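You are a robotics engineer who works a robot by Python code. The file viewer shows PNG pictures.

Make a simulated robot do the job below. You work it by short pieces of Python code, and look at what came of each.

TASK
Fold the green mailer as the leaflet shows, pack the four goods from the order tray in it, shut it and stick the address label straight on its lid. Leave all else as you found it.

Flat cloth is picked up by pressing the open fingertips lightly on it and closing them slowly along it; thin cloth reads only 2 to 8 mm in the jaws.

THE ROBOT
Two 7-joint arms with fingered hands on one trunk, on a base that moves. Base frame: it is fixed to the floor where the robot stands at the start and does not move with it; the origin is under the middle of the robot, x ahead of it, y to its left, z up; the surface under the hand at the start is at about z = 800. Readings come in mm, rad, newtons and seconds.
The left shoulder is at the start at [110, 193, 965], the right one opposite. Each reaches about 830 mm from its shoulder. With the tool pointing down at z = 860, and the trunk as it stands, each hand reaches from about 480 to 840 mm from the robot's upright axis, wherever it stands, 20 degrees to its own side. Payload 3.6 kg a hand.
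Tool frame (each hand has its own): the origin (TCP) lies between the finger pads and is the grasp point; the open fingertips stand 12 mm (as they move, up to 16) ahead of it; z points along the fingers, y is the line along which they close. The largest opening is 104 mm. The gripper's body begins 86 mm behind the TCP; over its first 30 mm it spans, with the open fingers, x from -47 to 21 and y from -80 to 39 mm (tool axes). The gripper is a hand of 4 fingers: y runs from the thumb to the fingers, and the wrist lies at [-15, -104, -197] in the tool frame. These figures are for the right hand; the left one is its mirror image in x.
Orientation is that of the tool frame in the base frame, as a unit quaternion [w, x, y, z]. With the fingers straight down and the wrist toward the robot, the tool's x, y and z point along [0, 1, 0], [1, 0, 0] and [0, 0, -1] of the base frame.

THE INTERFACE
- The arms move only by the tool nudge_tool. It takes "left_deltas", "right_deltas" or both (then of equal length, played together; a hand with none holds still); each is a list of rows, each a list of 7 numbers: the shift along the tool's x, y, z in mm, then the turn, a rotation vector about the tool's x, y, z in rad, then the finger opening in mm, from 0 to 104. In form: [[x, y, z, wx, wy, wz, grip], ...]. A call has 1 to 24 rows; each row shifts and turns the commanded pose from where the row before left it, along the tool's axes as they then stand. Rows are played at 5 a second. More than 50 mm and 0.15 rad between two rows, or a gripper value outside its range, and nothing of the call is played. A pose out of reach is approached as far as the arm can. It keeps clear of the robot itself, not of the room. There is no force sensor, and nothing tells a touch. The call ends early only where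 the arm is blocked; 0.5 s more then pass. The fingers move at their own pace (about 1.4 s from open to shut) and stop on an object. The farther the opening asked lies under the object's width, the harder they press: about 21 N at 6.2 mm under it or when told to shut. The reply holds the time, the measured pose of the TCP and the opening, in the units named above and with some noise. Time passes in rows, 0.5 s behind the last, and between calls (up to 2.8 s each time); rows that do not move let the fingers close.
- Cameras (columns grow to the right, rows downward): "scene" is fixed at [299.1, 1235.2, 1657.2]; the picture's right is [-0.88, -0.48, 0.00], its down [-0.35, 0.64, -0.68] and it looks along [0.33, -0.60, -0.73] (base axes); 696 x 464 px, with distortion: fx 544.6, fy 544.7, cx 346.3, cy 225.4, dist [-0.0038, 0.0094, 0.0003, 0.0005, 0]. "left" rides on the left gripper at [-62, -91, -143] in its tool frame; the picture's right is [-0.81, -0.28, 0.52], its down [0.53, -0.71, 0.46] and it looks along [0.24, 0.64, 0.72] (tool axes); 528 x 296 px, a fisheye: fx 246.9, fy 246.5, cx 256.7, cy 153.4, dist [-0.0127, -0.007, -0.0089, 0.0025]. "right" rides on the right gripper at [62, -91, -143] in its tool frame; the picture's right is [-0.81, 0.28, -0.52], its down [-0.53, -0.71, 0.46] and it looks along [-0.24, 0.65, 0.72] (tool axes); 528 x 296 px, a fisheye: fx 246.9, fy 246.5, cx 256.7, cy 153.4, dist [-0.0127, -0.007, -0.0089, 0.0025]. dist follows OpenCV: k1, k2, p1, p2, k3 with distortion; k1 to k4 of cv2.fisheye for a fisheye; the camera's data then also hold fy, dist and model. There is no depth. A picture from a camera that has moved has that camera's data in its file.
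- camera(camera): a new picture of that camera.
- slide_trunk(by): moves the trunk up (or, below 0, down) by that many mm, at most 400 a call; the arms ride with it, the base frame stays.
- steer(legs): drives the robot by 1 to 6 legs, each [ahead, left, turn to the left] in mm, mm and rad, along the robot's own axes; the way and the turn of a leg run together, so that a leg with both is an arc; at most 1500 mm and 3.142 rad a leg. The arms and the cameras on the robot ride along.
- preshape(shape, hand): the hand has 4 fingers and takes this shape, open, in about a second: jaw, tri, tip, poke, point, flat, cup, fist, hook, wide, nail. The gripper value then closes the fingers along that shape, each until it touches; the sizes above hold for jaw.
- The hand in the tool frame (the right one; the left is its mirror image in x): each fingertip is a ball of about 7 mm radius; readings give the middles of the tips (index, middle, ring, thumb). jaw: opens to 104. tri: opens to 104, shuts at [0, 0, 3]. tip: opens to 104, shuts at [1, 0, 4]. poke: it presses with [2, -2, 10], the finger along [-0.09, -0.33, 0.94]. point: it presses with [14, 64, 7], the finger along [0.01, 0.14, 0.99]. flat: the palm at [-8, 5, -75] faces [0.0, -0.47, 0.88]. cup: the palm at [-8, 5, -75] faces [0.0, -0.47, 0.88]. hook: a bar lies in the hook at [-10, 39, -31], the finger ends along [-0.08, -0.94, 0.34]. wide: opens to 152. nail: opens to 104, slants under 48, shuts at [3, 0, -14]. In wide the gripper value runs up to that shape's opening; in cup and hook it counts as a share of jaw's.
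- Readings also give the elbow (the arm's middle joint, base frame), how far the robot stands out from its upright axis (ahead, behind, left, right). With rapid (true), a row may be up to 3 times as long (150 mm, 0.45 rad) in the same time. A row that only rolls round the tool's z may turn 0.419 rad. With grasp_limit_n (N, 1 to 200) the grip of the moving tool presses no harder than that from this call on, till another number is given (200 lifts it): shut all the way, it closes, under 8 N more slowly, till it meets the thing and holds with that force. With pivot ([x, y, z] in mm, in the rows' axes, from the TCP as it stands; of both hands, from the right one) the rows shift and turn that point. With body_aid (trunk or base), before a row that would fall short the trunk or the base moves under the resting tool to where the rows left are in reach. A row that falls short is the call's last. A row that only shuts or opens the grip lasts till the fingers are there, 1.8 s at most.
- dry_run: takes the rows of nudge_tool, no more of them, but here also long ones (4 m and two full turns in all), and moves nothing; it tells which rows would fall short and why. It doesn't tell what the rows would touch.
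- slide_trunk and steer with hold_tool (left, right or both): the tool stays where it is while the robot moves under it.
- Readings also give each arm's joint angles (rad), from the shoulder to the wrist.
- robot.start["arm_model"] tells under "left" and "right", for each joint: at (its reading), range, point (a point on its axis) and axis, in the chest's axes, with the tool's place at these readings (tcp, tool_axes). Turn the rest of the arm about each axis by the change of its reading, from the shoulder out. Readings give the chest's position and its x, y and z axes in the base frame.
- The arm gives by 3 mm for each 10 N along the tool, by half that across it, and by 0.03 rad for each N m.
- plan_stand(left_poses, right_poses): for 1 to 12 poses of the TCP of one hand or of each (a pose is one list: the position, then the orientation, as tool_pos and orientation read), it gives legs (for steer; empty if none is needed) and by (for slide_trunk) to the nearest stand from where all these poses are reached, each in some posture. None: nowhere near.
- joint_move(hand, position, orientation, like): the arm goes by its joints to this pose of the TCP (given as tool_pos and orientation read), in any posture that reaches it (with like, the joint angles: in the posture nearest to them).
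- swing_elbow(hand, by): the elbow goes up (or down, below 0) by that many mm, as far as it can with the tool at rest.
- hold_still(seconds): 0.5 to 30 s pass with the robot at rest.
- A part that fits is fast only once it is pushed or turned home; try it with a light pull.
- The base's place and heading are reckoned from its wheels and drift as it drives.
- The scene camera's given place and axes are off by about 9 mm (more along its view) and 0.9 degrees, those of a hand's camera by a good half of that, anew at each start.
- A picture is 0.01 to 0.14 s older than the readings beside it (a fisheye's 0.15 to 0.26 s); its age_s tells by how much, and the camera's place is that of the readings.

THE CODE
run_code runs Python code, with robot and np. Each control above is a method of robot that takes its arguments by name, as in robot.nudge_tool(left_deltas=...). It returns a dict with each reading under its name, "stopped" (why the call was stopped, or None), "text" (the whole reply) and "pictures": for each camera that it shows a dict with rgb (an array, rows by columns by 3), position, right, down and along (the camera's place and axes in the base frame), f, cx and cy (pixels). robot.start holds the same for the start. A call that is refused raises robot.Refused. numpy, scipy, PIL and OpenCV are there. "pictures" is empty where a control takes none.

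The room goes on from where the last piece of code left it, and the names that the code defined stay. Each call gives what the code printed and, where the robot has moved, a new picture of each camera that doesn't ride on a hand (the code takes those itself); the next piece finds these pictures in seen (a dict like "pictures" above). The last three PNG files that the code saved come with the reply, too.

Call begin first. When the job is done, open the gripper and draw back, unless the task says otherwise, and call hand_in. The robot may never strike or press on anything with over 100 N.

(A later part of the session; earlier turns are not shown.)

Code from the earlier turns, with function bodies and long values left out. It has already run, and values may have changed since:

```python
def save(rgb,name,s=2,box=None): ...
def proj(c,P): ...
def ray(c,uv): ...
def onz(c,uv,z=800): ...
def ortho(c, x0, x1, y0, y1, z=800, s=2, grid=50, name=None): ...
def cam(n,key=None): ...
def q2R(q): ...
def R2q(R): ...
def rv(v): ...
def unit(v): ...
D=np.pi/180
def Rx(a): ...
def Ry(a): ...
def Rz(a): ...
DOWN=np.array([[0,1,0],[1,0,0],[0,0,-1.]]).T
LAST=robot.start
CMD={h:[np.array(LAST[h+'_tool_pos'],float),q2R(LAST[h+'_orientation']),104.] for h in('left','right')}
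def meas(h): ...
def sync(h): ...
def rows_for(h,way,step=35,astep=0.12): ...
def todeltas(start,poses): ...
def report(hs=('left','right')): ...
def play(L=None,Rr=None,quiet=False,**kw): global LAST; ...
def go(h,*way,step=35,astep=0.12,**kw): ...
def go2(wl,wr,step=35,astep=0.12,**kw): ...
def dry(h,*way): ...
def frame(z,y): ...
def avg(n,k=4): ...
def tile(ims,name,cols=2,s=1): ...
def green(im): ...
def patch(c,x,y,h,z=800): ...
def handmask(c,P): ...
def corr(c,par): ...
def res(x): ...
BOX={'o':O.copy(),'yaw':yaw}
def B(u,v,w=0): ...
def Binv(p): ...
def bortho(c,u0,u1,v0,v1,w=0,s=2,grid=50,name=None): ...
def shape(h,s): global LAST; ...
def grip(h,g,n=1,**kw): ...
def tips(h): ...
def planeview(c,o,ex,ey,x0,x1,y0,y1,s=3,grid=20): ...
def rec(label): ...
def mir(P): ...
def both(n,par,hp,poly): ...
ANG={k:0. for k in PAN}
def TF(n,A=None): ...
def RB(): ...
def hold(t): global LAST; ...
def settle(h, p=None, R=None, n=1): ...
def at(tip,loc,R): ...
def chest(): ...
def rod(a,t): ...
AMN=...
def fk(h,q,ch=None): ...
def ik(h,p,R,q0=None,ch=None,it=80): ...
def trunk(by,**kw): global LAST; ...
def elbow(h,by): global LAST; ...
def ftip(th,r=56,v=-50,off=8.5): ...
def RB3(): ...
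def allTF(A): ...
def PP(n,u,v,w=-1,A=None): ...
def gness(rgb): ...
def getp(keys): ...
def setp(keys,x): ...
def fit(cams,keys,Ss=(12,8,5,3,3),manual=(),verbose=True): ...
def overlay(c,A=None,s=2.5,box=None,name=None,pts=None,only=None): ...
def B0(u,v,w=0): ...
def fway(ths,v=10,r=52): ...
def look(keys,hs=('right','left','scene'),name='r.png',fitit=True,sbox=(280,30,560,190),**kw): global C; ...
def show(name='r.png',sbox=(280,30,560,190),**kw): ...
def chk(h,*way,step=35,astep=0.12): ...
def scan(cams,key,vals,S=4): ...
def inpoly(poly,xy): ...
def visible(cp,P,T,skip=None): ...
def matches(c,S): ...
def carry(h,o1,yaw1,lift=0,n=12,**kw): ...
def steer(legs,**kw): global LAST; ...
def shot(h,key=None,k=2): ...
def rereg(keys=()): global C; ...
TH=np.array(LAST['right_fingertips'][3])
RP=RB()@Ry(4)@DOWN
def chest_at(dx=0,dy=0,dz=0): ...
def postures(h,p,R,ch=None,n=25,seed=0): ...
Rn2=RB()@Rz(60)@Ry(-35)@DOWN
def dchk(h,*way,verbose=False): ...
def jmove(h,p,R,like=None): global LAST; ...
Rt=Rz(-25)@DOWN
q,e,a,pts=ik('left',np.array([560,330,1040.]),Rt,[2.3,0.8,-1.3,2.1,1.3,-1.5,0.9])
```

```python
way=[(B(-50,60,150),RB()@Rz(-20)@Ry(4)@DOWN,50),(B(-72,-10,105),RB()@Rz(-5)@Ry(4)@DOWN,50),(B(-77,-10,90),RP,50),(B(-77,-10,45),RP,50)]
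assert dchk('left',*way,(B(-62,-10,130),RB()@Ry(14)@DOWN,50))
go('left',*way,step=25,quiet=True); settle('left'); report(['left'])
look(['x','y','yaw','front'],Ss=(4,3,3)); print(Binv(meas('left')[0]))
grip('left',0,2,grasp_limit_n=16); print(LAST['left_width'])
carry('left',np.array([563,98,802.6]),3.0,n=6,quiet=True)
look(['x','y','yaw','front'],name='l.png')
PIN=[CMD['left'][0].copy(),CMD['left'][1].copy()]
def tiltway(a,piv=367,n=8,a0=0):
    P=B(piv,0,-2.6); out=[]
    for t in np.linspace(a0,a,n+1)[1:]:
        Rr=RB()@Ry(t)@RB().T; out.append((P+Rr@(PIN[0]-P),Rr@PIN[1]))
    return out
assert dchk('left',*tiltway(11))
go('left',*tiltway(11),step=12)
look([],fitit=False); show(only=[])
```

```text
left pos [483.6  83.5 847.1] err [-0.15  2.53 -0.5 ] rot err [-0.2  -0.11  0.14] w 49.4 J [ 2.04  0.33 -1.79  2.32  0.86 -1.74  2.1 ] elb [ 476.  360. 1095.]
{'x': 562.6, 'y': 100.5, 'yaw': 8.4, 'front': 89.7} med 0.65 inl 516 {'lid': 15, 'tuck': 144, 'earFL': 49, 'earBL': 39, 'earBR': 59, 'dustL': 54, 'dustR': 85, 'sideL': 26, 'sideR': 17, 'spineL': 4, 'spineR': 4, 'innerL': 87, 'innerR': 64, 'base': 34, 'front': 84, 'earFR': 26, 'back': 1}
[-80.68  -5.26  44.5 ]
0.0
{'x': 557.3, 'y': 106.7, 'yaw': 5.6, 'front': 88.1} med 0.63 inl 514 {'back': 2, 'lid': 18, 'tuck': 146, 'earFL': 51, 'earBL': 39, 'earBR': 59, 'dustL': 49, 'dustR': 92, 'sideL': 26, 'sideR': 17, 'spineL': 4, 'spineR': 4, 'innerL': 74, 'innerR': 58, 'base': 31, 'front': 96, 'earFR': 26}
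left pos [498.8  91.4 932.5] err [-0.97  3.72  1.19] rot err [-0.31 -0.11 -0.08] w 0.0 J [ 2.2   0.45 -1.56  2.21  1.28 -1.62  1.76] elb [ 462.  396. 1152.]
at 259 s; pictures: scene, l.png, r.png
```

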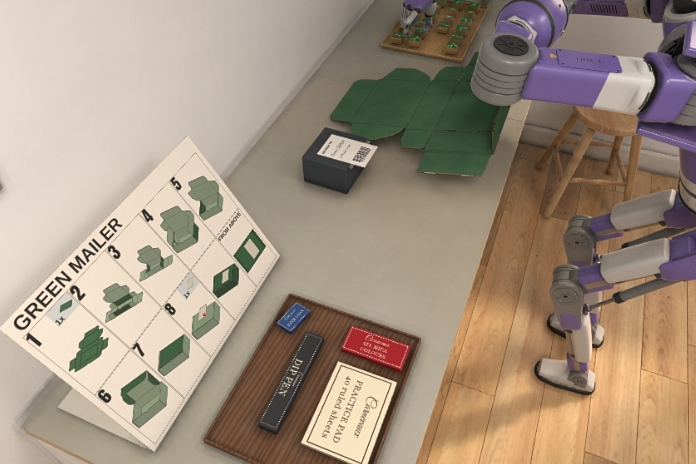

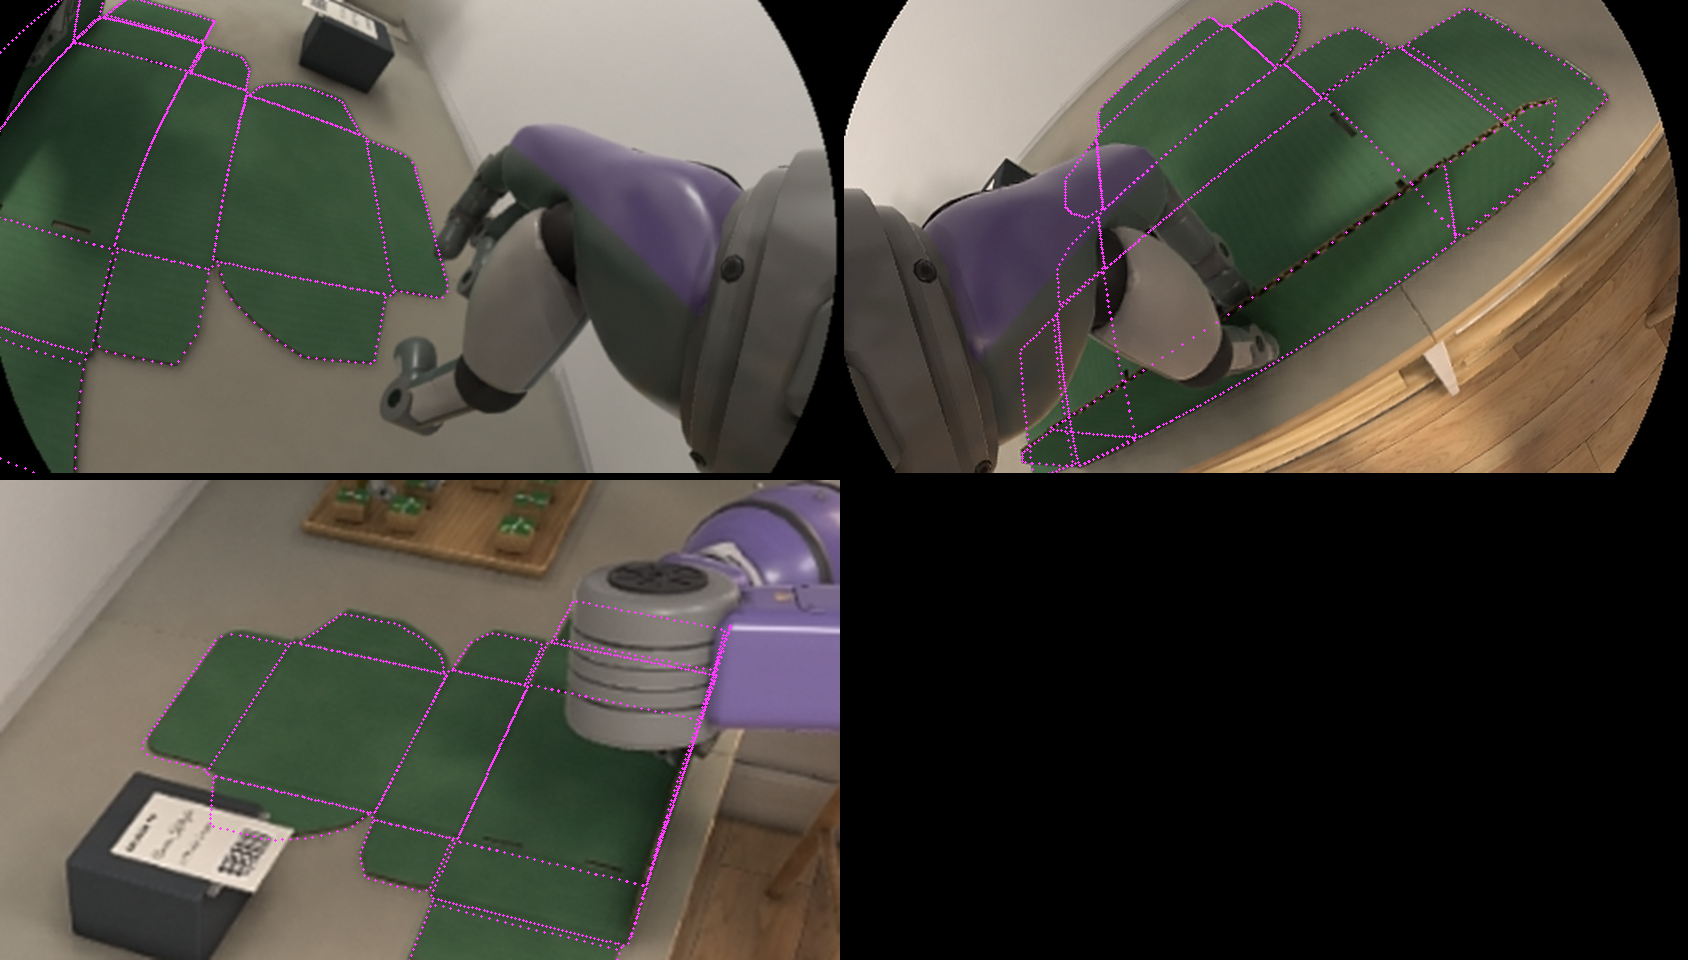

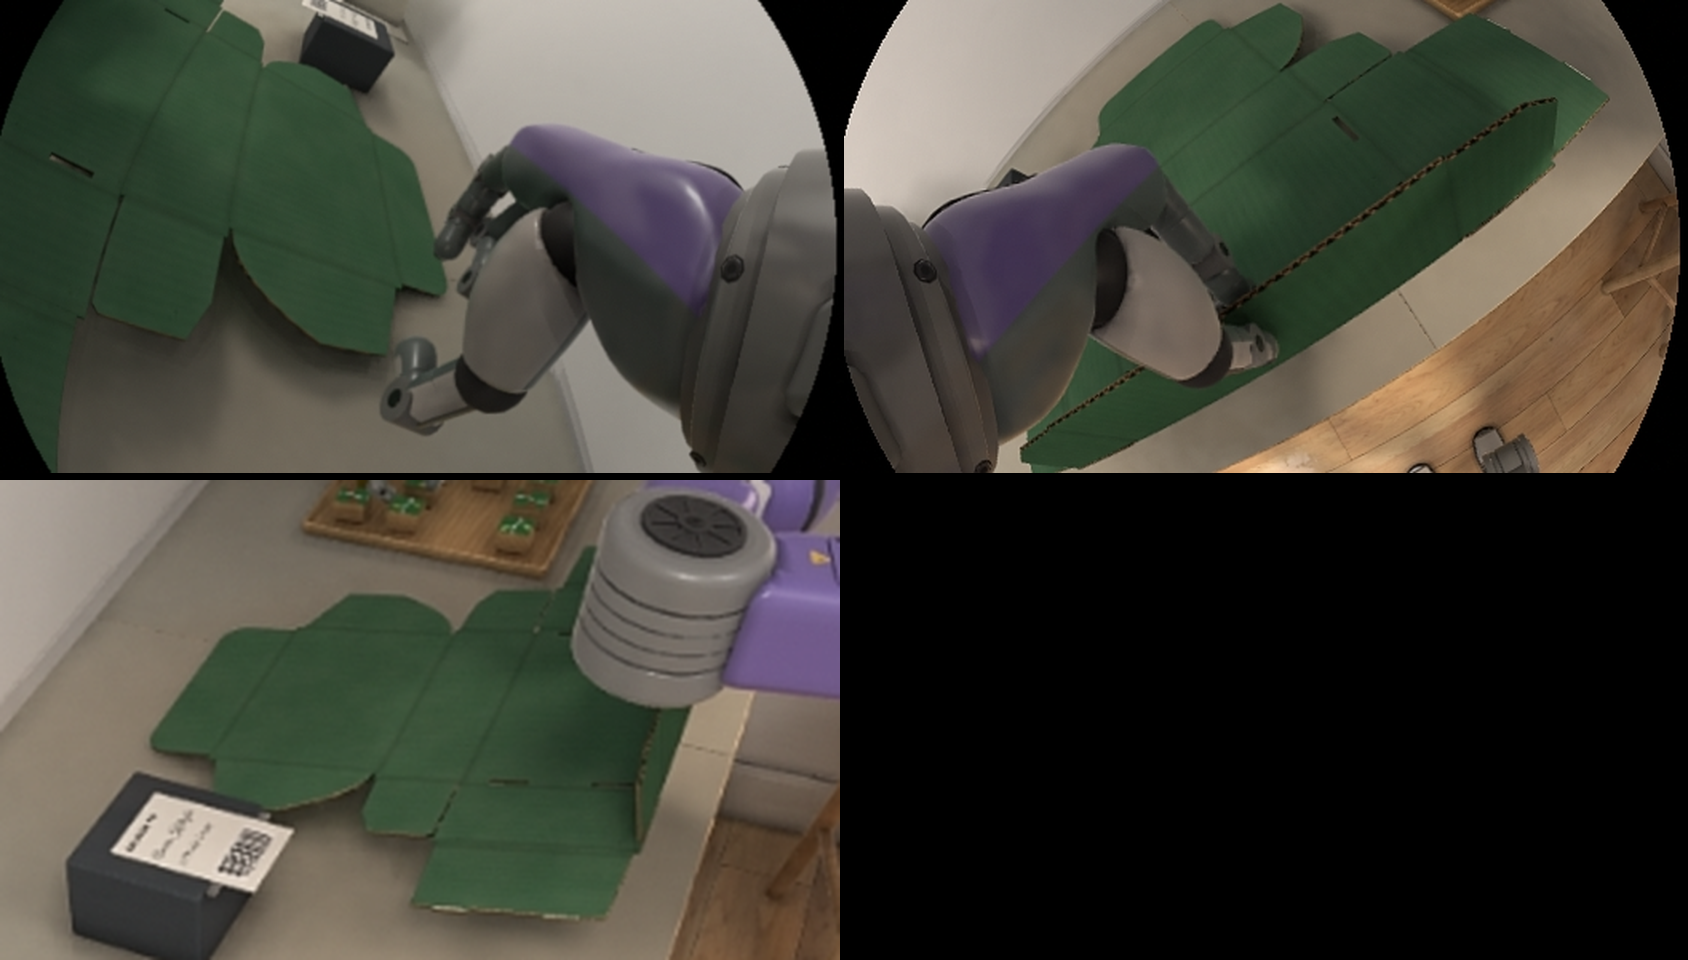

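```python
FLAT=(BOX['o'].copy(),BOX['yaw'])
P=B(367,0,-2.6); BOX['o']=P+RB()@Ry(11)@RB().T@(BOX['o']-P); BOX['tilt']=np.array([0,11.])
fit(list(C.values()),['x','y','z','yaw','tx','ty','back','lid','tuck','sideL','sideR'],Ss=(6,4,3,3)); show('l.png')
E=PP('dustR',222,-171,-2.6); print(E,PP('dustR',195,-160,-2.6),PP('dustR',260,-171,-2.6),PP('tuck',367,0,-2.6))
Rn2=RB()@Rz(65)@Ry(-30)@DOWN; dn=RB()@Rz(65)@np.array([1,0,0.])
zt=np.array([1,1,0.]); 
# thumb knuckle is the lowest part at this pitch
IP=np.array([1,-53,-23.]); print('knuckle below tip',(Rn2@(IP-TH))[2])
```

```text
{'x': 562.6, 'y': 103.3, 'z': 870.7, 'yaw': 5.6, 'tx': 0.6, 'ty': 13.0, 'back': 2.6, 'lid': 0.8, 'tuck': -5.3, 'sideL': 0.1, 'sideR': 0.4} med 0.6 inl 517 {'back': 3, 'lid': 19, 'tuck': 145, 'earBL': 37, 'earBR': 50, 'dustL': 63, 'dustR': 93, 'sideR': 18, 'spineR': 4, 'innerR': 65, 'base': 21, 'front': 89, 'earFL': 49, 'earFR': 26, 'sideL': 24, 'innerL': 46, 'spineL': 2}
[795.26 -45.59 823.78] [767.71 -37.24 828.38] [832.56 -41.94 817.47] [919.75 138.49 795.6 ]
knuckle below tip -4.768206931238264
at 259 s; pictures: l.png
```

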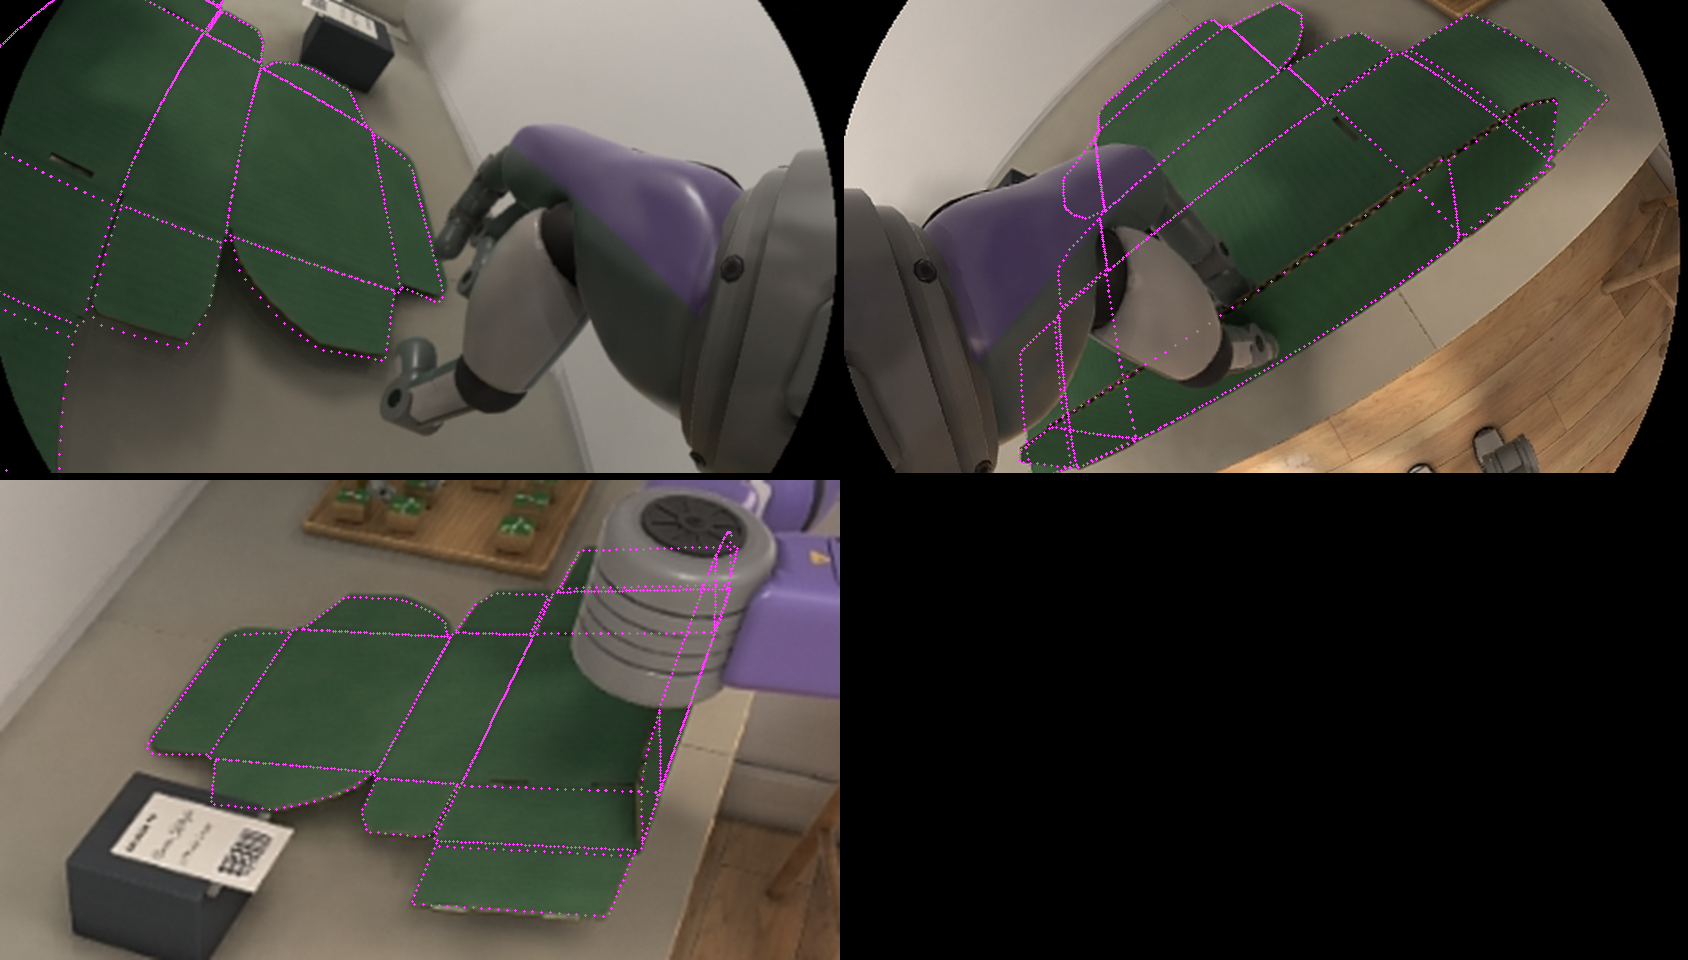

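```python
shape('right','flat'); hold(1.5); sync('right'); print(LAST['right_fingertips'])
FI=np.array([12,95,-24.])
Rs=RB()@Rz(65)@Ry(-3)@DOWN
def hz(p,z): return np.array([p[0],p[1],z],float)
T0=hz(PP('dustR',222,-171),818)
way=[(at(hz(T0-dn*45,900),FI,Rs),Rs),(at(hz(T0-dn*30,835),FI,Rs),Rs),(at(hz(T0-dn*25,819),FI,Rs),Rs)]
assert dchk('right',*way,(at(hz(T0+dn*22,819),FI,Rs),Rs))
go('right',*way[:2],quiet=True); settle('right'); go('right',way[2],step=5); print(tips('right'))
look([],fitit=False); show(only=[])
```

```text
[[10.2, 96.2, -24.1], [-11.1, 106.5, -20.3], [-32.6, 97.3, -24.6], [39.6, 56.3, -46.7]]
right pos [ 766.1 -162.1  789.5] err [-1.28 -0.67 -0.56] rot err [-0.29  0.22 -0.15] w 96.1 J [ 1.58  0.46 -0.45  0.6   1.29 -1.43 -1.38] elb [ 456. -228. 1004.]
[[788.37 -69.21 818.05]
 [811.94 -66.49 814.69]
 [829.06 -82.54 818.52]
 [747.   -97.91 838.83]]
at 265 s; pictures: scene, r.png
```

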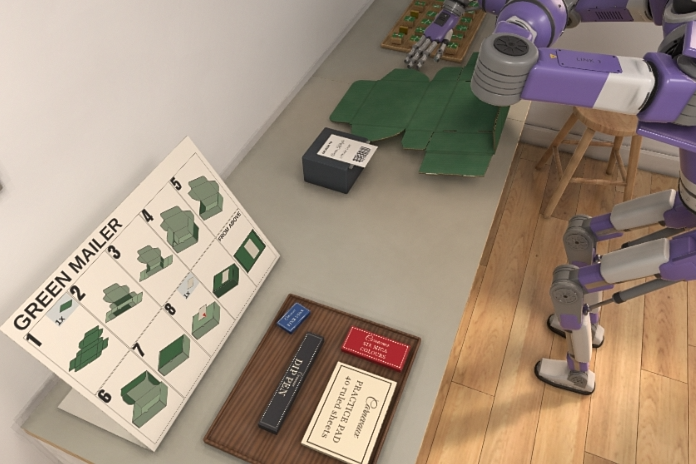

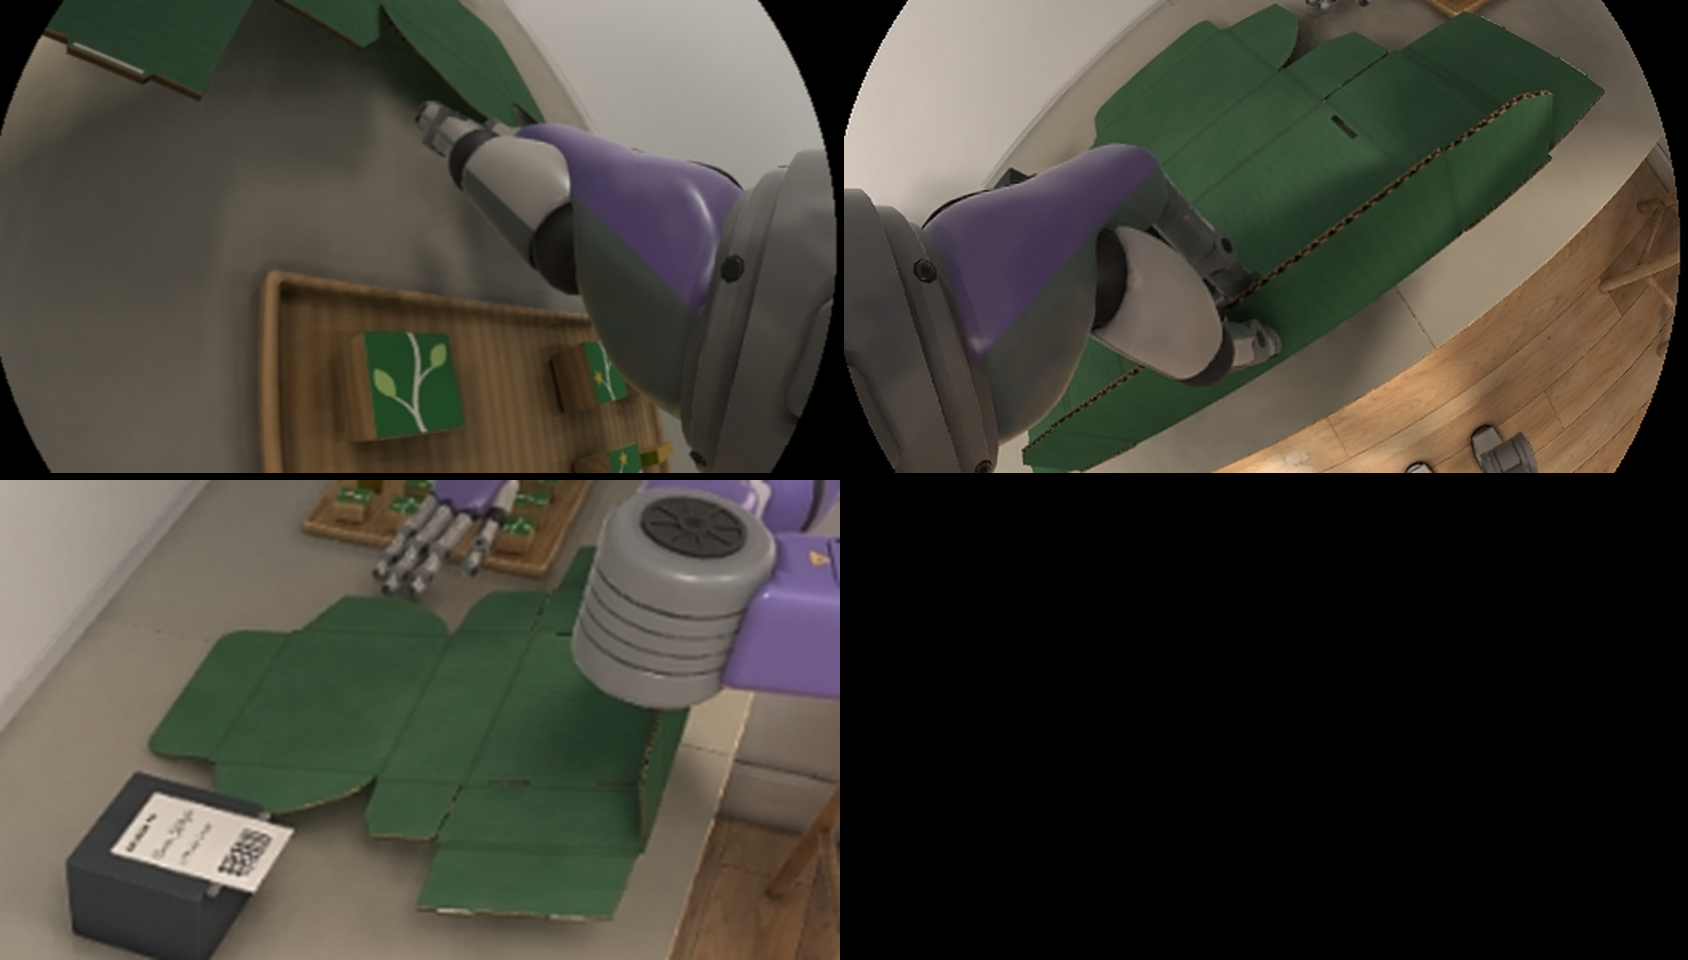

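```python
TILT=(BOX['o'].copy(),BOX['yaw'],BOX['tilt'].copy())
BOX['o'],BOX['yaw']=FLAT[0].copy(),FLAT[1]; BOX['tilt']=np.zeros(2)
go('left',*tiltway(14,n=2,a0=11),step=12,quiet=True)
T1=T0-RB()[:,0]*14
go('right',(at(hz(T1-dn*20,816),FI,Rs),Rs),(at(hz(T1+dn*8,816),FI,Rs),Rs),(at(hz(T1+dn*27,818),FI,Rs),Rs),step=6); print(tips('right'))
look([],fitit=False); show(only=[])
```

```text
right pos [ 770.4 -115.3  790.7] err [-0.35 -1.54  1.64] rot err [-0.31  0.11 -0.15] w 96.1 J [ 1.55  0.41 -0.46  0.7   1.26 -1.39 -1.26] elb [ 456. -211.  992.]
[[792.62 -22.4  819.26]
 [815.68 -19.65 814.74]
 [833.31 -35.74 819.82]
 [751.21 -51.09 839.98]]
at 269 s; pictures: scene, r.png
```

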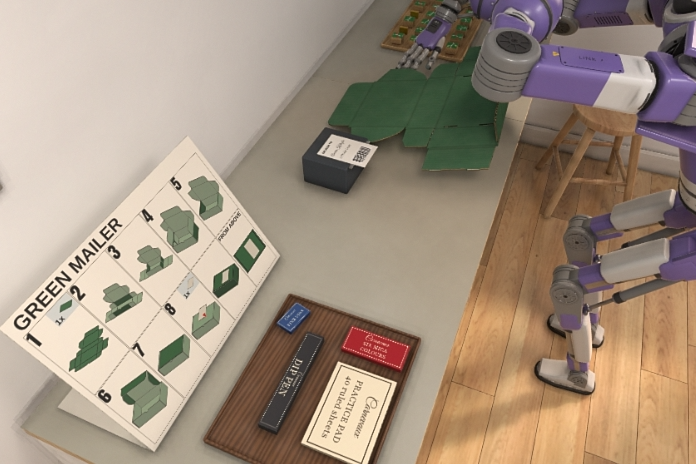

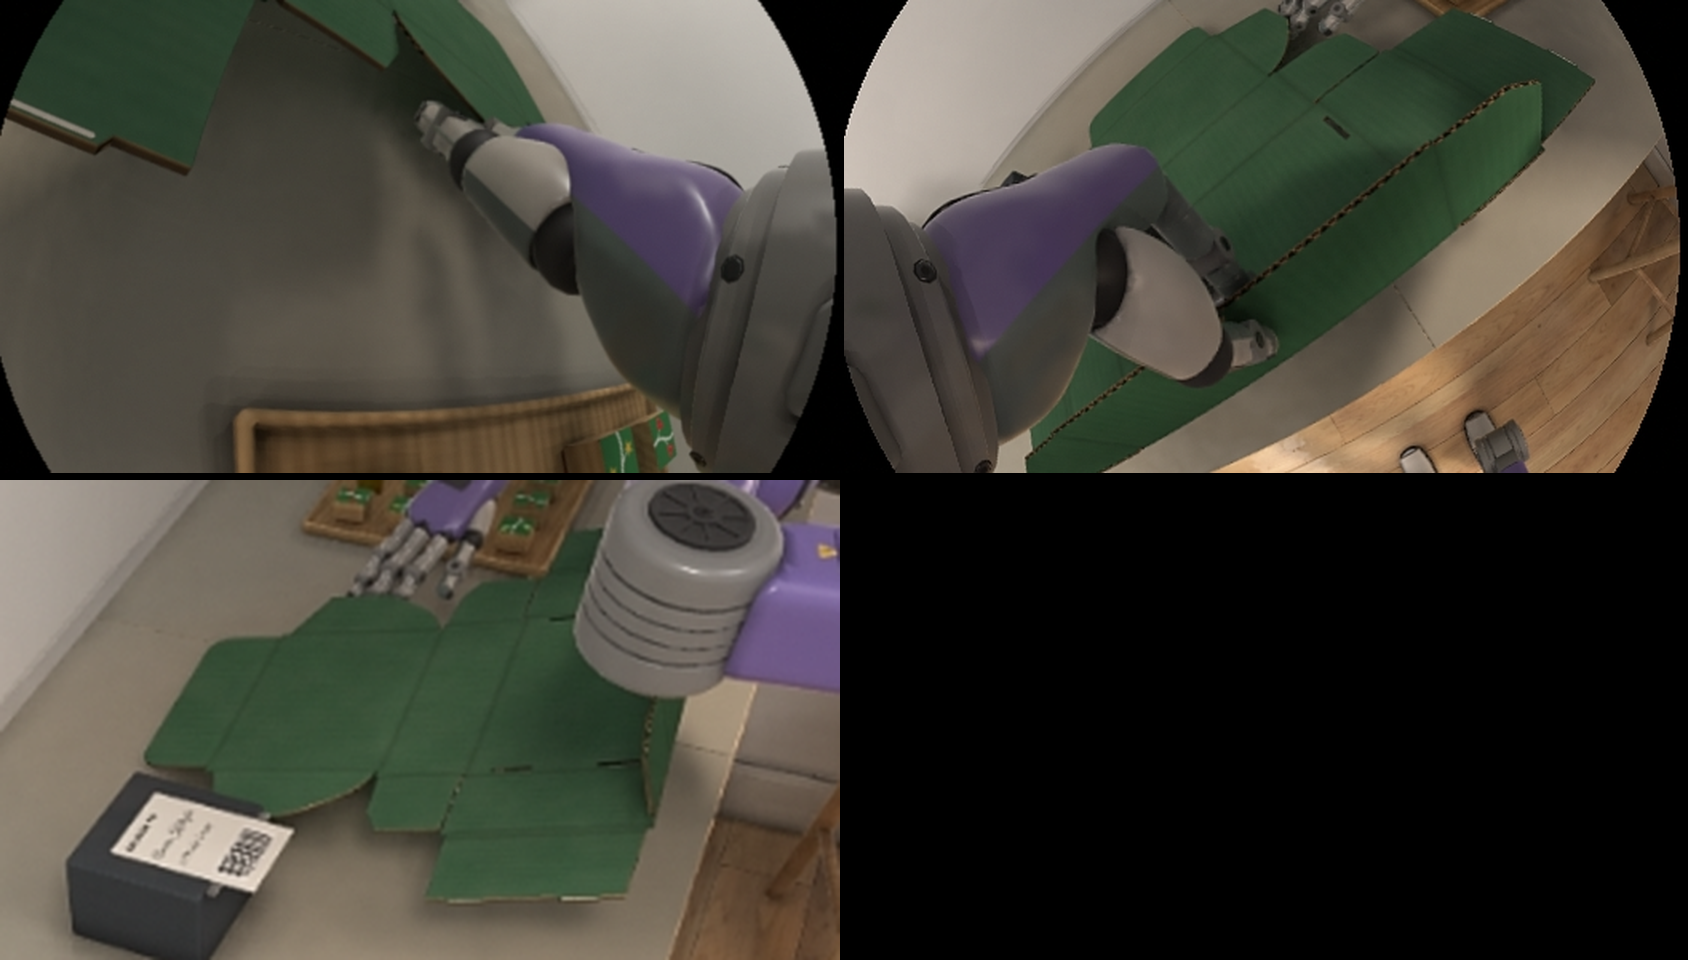

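```python
P=B(367,0,-2.6); BOX['o']=P+RB()@Ry(14)@RB().T@(BOX['o']-P); BOX['tilt']=np.array([0,15.]); BOX['yaw']+=3
fit(list(C.values()),['x','y','z','yaw','tx','ty','back','lid','tuck'],Ss=(10,6,4,3,3))
R_,t_=allTF(ANG)['dustR']; print((tips('right')-t_)@R_)
tile([overlay(C['left'],s=8,box=(240,0,340,70),pts=tips('right'),only=['dustR']),overlay(C['scene'],s=8,box=(370,30,470,100),pts=tips('right'),only=['dustR']),overlay(C['right'],s=8,box=(240,20,340,100),pts=tips('right'),only=['dustR'])],'l.png',2)
```

```text
{'x': 566.4, 'y': 107.2, 'z': 890.3, 'yaw': 8.6, 'tx': 0.5, 'ty': 17.4, 'back': 6.0, 'lid': -2.6, 'tuck': 0.6} med 0.45 inl 525 {'lid': 15, 'tuck': 132, 'earBR': 43, 'dustR': 76, 'spineR': 4, 'innerR': 72, 'base': 17, 'front': 84, 'back': 2, 'earFL': 42, 'earFR': 26, 'sideL': 19, 'sideR': 16, 'innerL': 48, 'earBL': 18, 'dustL': 22, 'spineL': 2}
[[ 215.41 -162.5   -16.5 ]
 [ 239.02 -163.25  -15.23]
 [ 252.32 -181.74   -6.48]
 [ 166.45 -184.52   -7.24]]
at 269 s; pictures: l.png
```

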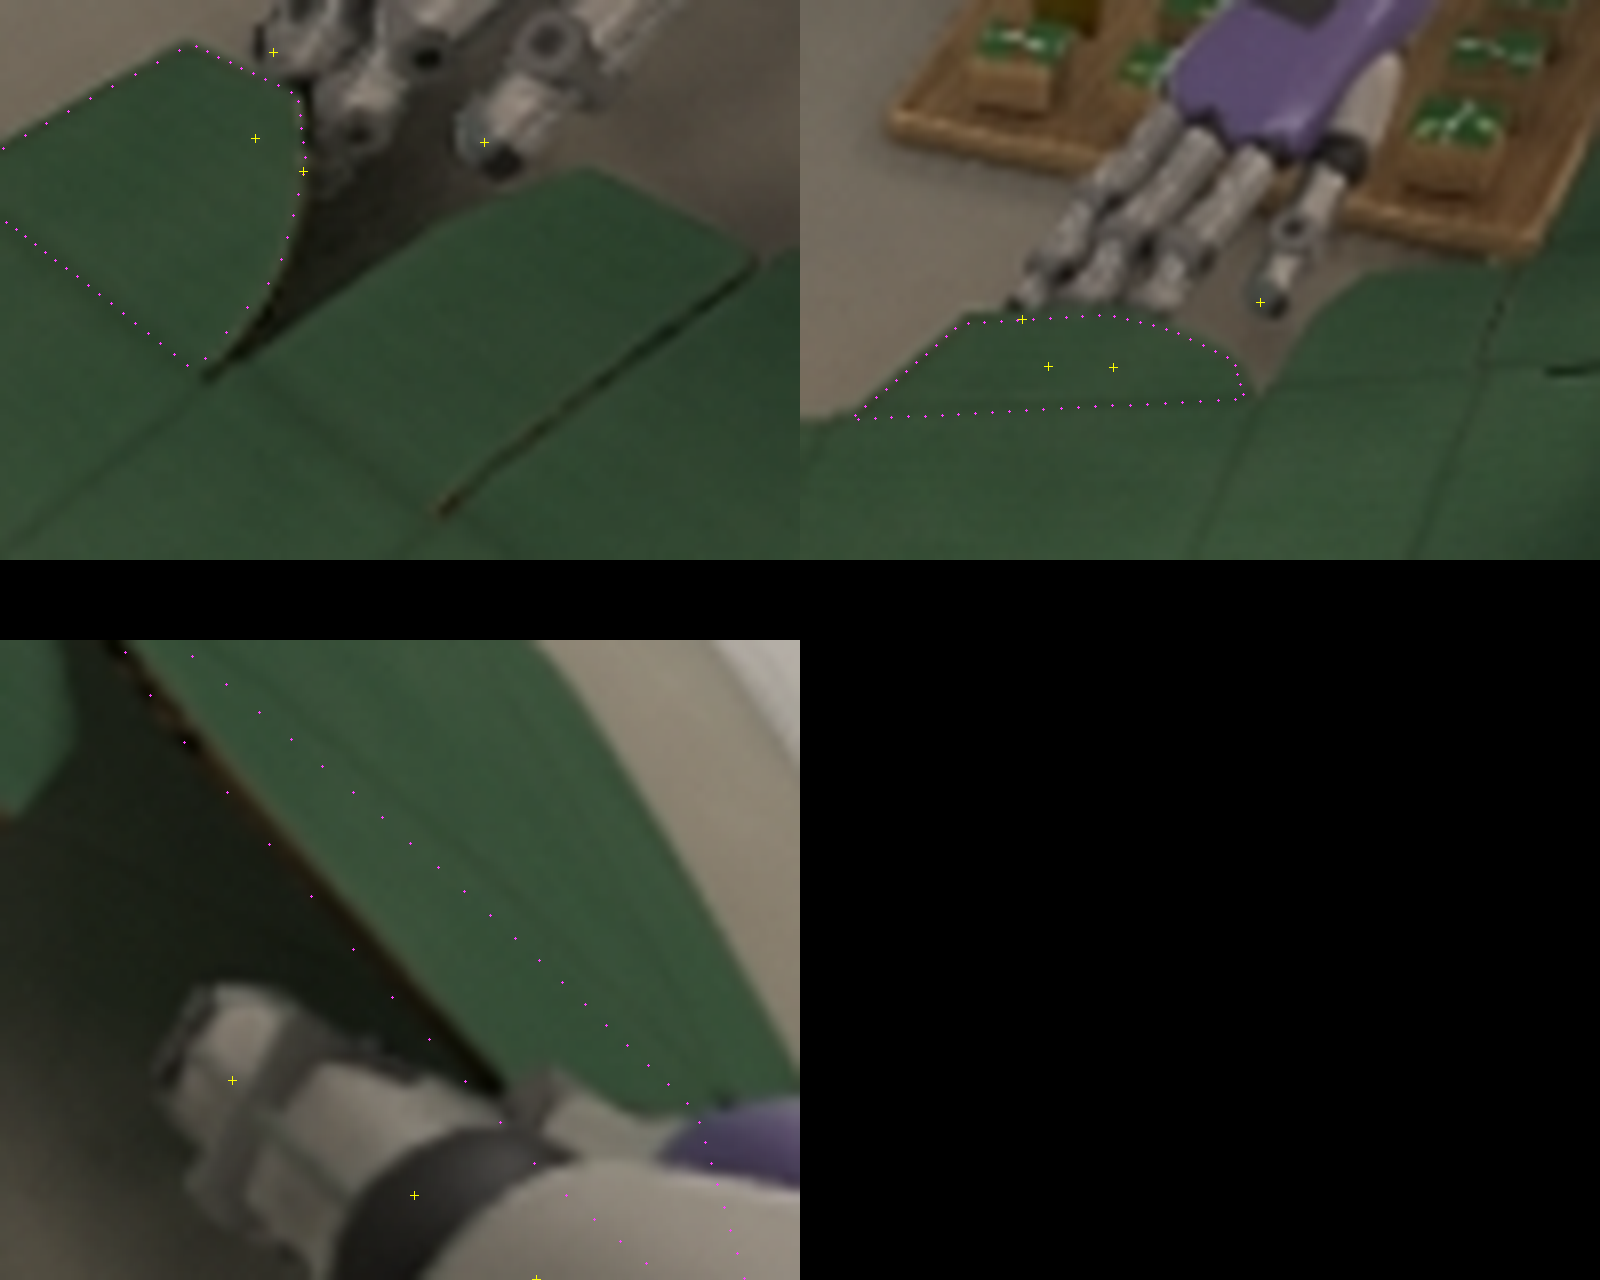

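```python
TILT=(BOX['o'].copy(),BOX['yaw'],BOX['tilt'].copy())
BOX['o'],BOX['yaw']=FLAT[0].copy(),FLAT[1]; BOX['tilt']=np.zeros(2)
w=tiltway(21,n=4,a0=14); assert dchk('left',*w)
go('left',*w,step=12)
P=B(367,0,-2.6); BOX['o']=P+RB()@Ry(7)@RB().T@(TILT[0]-P); BOX['yaw']=TILT[1]; BOX['tilt']=np.array([0,24.])
look(['x','y','z','yaw','tx','ty','back','lid','tuck'])
R_,t_=allTF(ANG)['dustR']; print((tips('right')-t_)@R_, PP('dustR',222,-171,-2.6),PP('dustR',260,-171,-2.6))
```

```text
left pos [ 526.4   93.8 1004.2] err [-2.5   3.27  0.9 ] rot err [-0.08 -0.28  0.21] w 0.0 J [ 2.28  0.44 -1.42  1.94  1.57 -1.69  1.5 ] elb [ 459.  394. 1178.]
{'x': 577.0, 'y': 109.0, 'z': 934.5, 'yaw': 8.9, 'tx': 0.6, 'ty': 24.7, 'back': 6.3, 'lid': -2.6, 'tuck': 0.1} med 0.45 inl 496 {'lid': 20, 'tuck': 129, 'earBR': 42, 'dustR': 77, 'base': 11, 'front': 77, 'earFL': 35, 'earFR': 25, 'sideL': 18, 'sideR': 17, 'spineR': 3, 'innerL': 47, 'innerR': 58, 'back': 1, 'earBL': 18, 'dustL': 28, 'spineL': 2}
[[ 221.38 -163.5   -35.09]
 [ 244.66 -164.33  -30.96]
 [ 256.74 -182.86  -20.67]
 [ 171.59 -185.34  -31.84]] [805.92 -27.94 849.28] [840.95 -22.41 835.63]
at 271 s; pictures: scene, r.png
```

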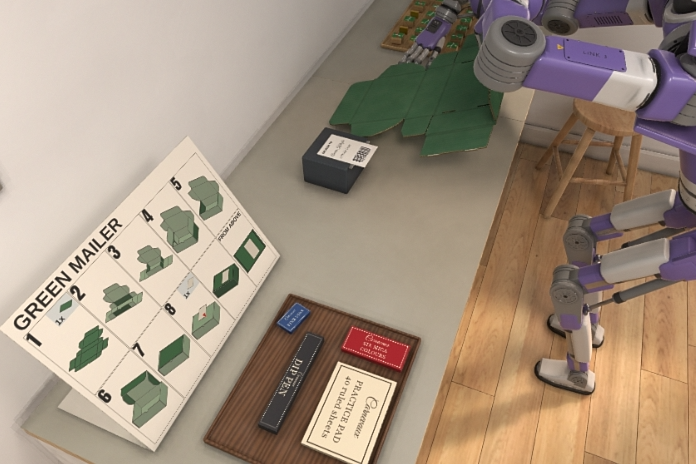

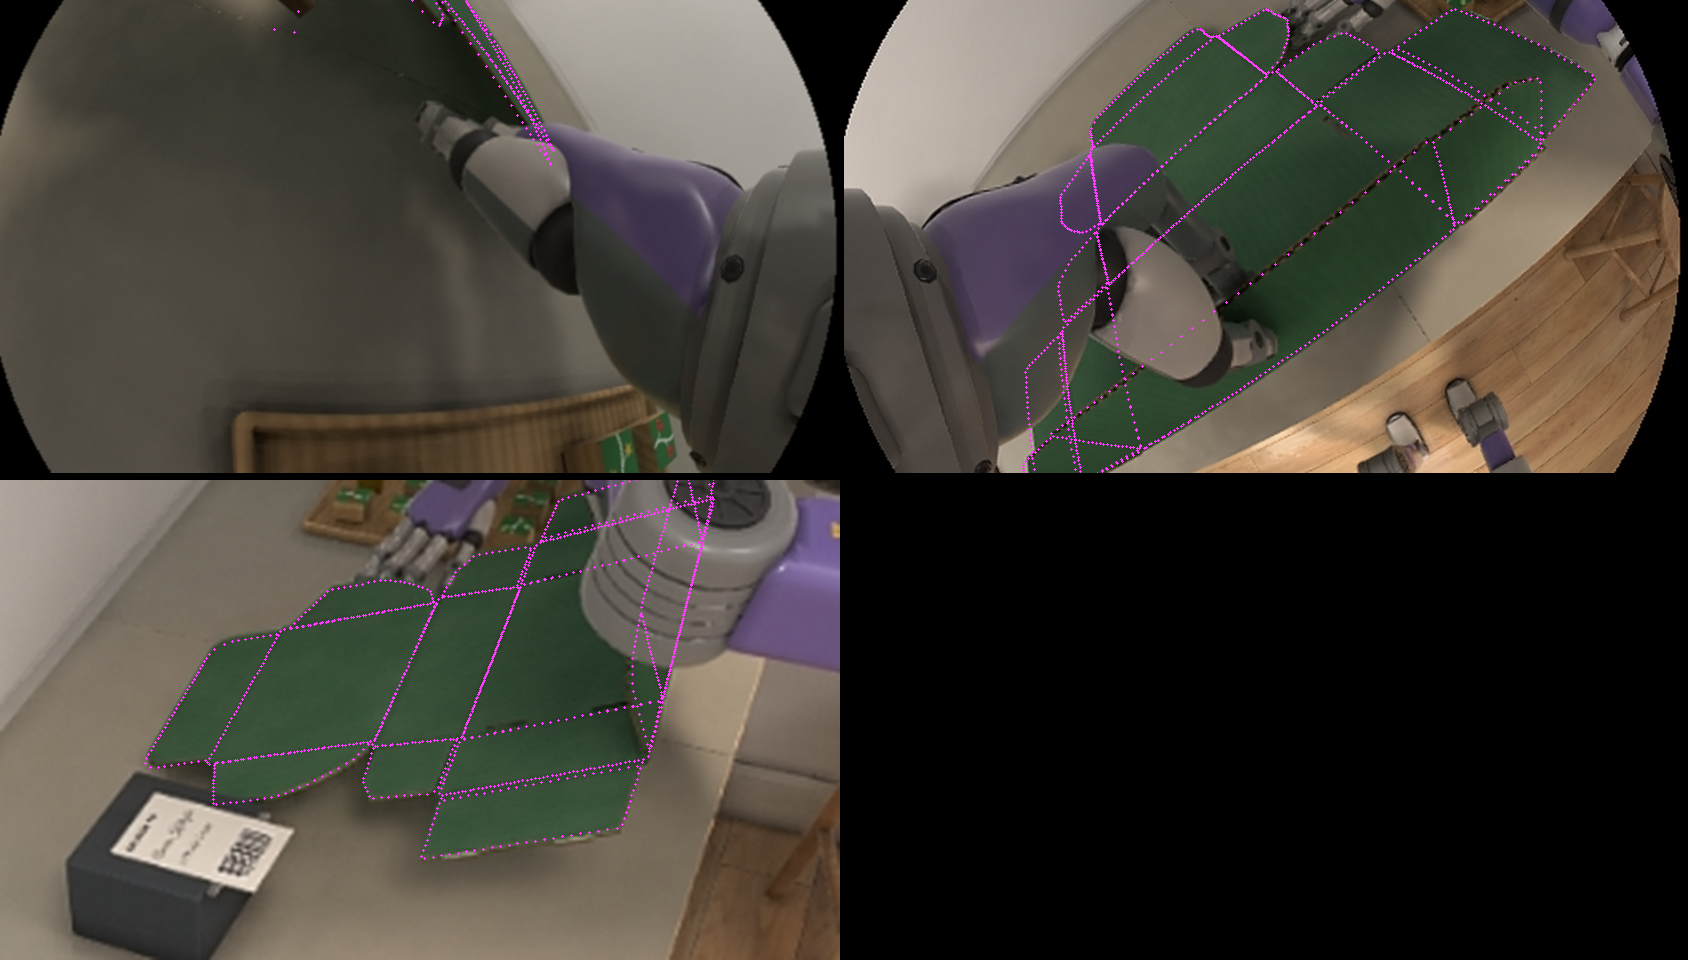

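```python
Rs=RB()@Rz(66)@Ry(-12)@DOWN
Ti=hz(PP('dustR',196,-128),820); print(Ti,tips('right')[0])
w=[(at(hz(Ti-RB()[:,1]*28,820),FI,Rs),Rs),(at(Ti,FI,Rs),Rs)]
assert dchk('right',*w); go('right',*w,step=6,astep=0.05)
look(['x','y','z','yaw','tx','ty','back','lid'],name='l.png',Ss=(6,4,3))
R_,t_=allTF(ANG)['dustR']; print((tips('right')-t_)@R_)
Y1=BOX['yaw']
BOX['o'],BOX['yaw']=FLAT[0].copy(),FLAT[1]; BOX['tilt']=np.zeros(2)
w=tiltway(0,n=14,a0=21); go('left',*w,step=12)
BOX['yaw']=Y1; BOX['o']=np.array([558,108,802.6]); ANG.update(back=12,lid=0,tuck=0,dustR=3)
look(['x','y','z','yaw','tx','ty','back','lid'])
R_,t_=allTF(ANG)['dustR']; print((tips('right')-t_)@R_)
```

```text
[775.97  10.84 820.  ] [792.62 -22.1  819.26]
right pos [763.  -78.1 778.2] err [-1.62 -0.92  1.43] rot err [-0.44 -0.19 -0.16] w 96.1 J [ 1.49  0.37 -0.39  0.69  1.35 -1.38 -1.4 ] elb [ 452. -200.  974.]
{'x': 577.0, 'y': 108.5, 'z': 933.9, 'yaw': 8.9, 'tx': 0.6, 'ty': 24.8, 'back': 5.4, 'lid': -1.6} med 0.41 inl 506 {'lid': 41, 'tuck': 110, 'earBR': 41, 'dustL': 42, 'dustR': 71, 'base': 12, 'front': 77, 'earFL': 34, 'earFR': 25, 'sideL': 17, 'sideR': 17, 'spineR': 3, 'innerL': 47, 'innerR': 58, 'back': 1, 'earBL': 17, 'spineL': 1}
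[[ 210.32 -128.09  -35.95]
 [ 233.21 -126.66  -30.16]
 [ 246.79 -144.65  -20.83]
 [ 163.48 -155.76  -38.65]]
left pos [480.6  88.9 848.8] err [-2.02  2.9   1.2 ] rot err [-0.22 -0.11  0.25] w 0.0 J [ 2.06  0.37 -1.81  2.35  0.83 -1.67  2.02] elb [ 469.  372. 1101.]
{'x': 554.7, 'y': 104.2, 'z': 807.3, 'yaw': 13.6, 'tx': -0.8, 'ty': -0.9, 'back': 15.0, 'lid': -10.5} med 1.07 inl 271 {'lid': 20, 'tuck': 131, 'earBR': 42, 'dustL': 33, 'dustR': 54, 'sideR': 17, 'spineR': 4, 'innerR': 55, 'base': 8, 'front': 82, 'earFL': 26, 'earFR': 22, 'sideL': 9, 'innerL': 48, 'earBL': 18, 'spineL': 2}
[[ 195.07 -142.3   -15.96]
 [ 218.19 -142.46  -20.99]
 [ 232.94 -161.86  -19.99]
 [ 149.77 -167.47    0.81]]
at 276 s; pictures: scene, l.png, r.png
```

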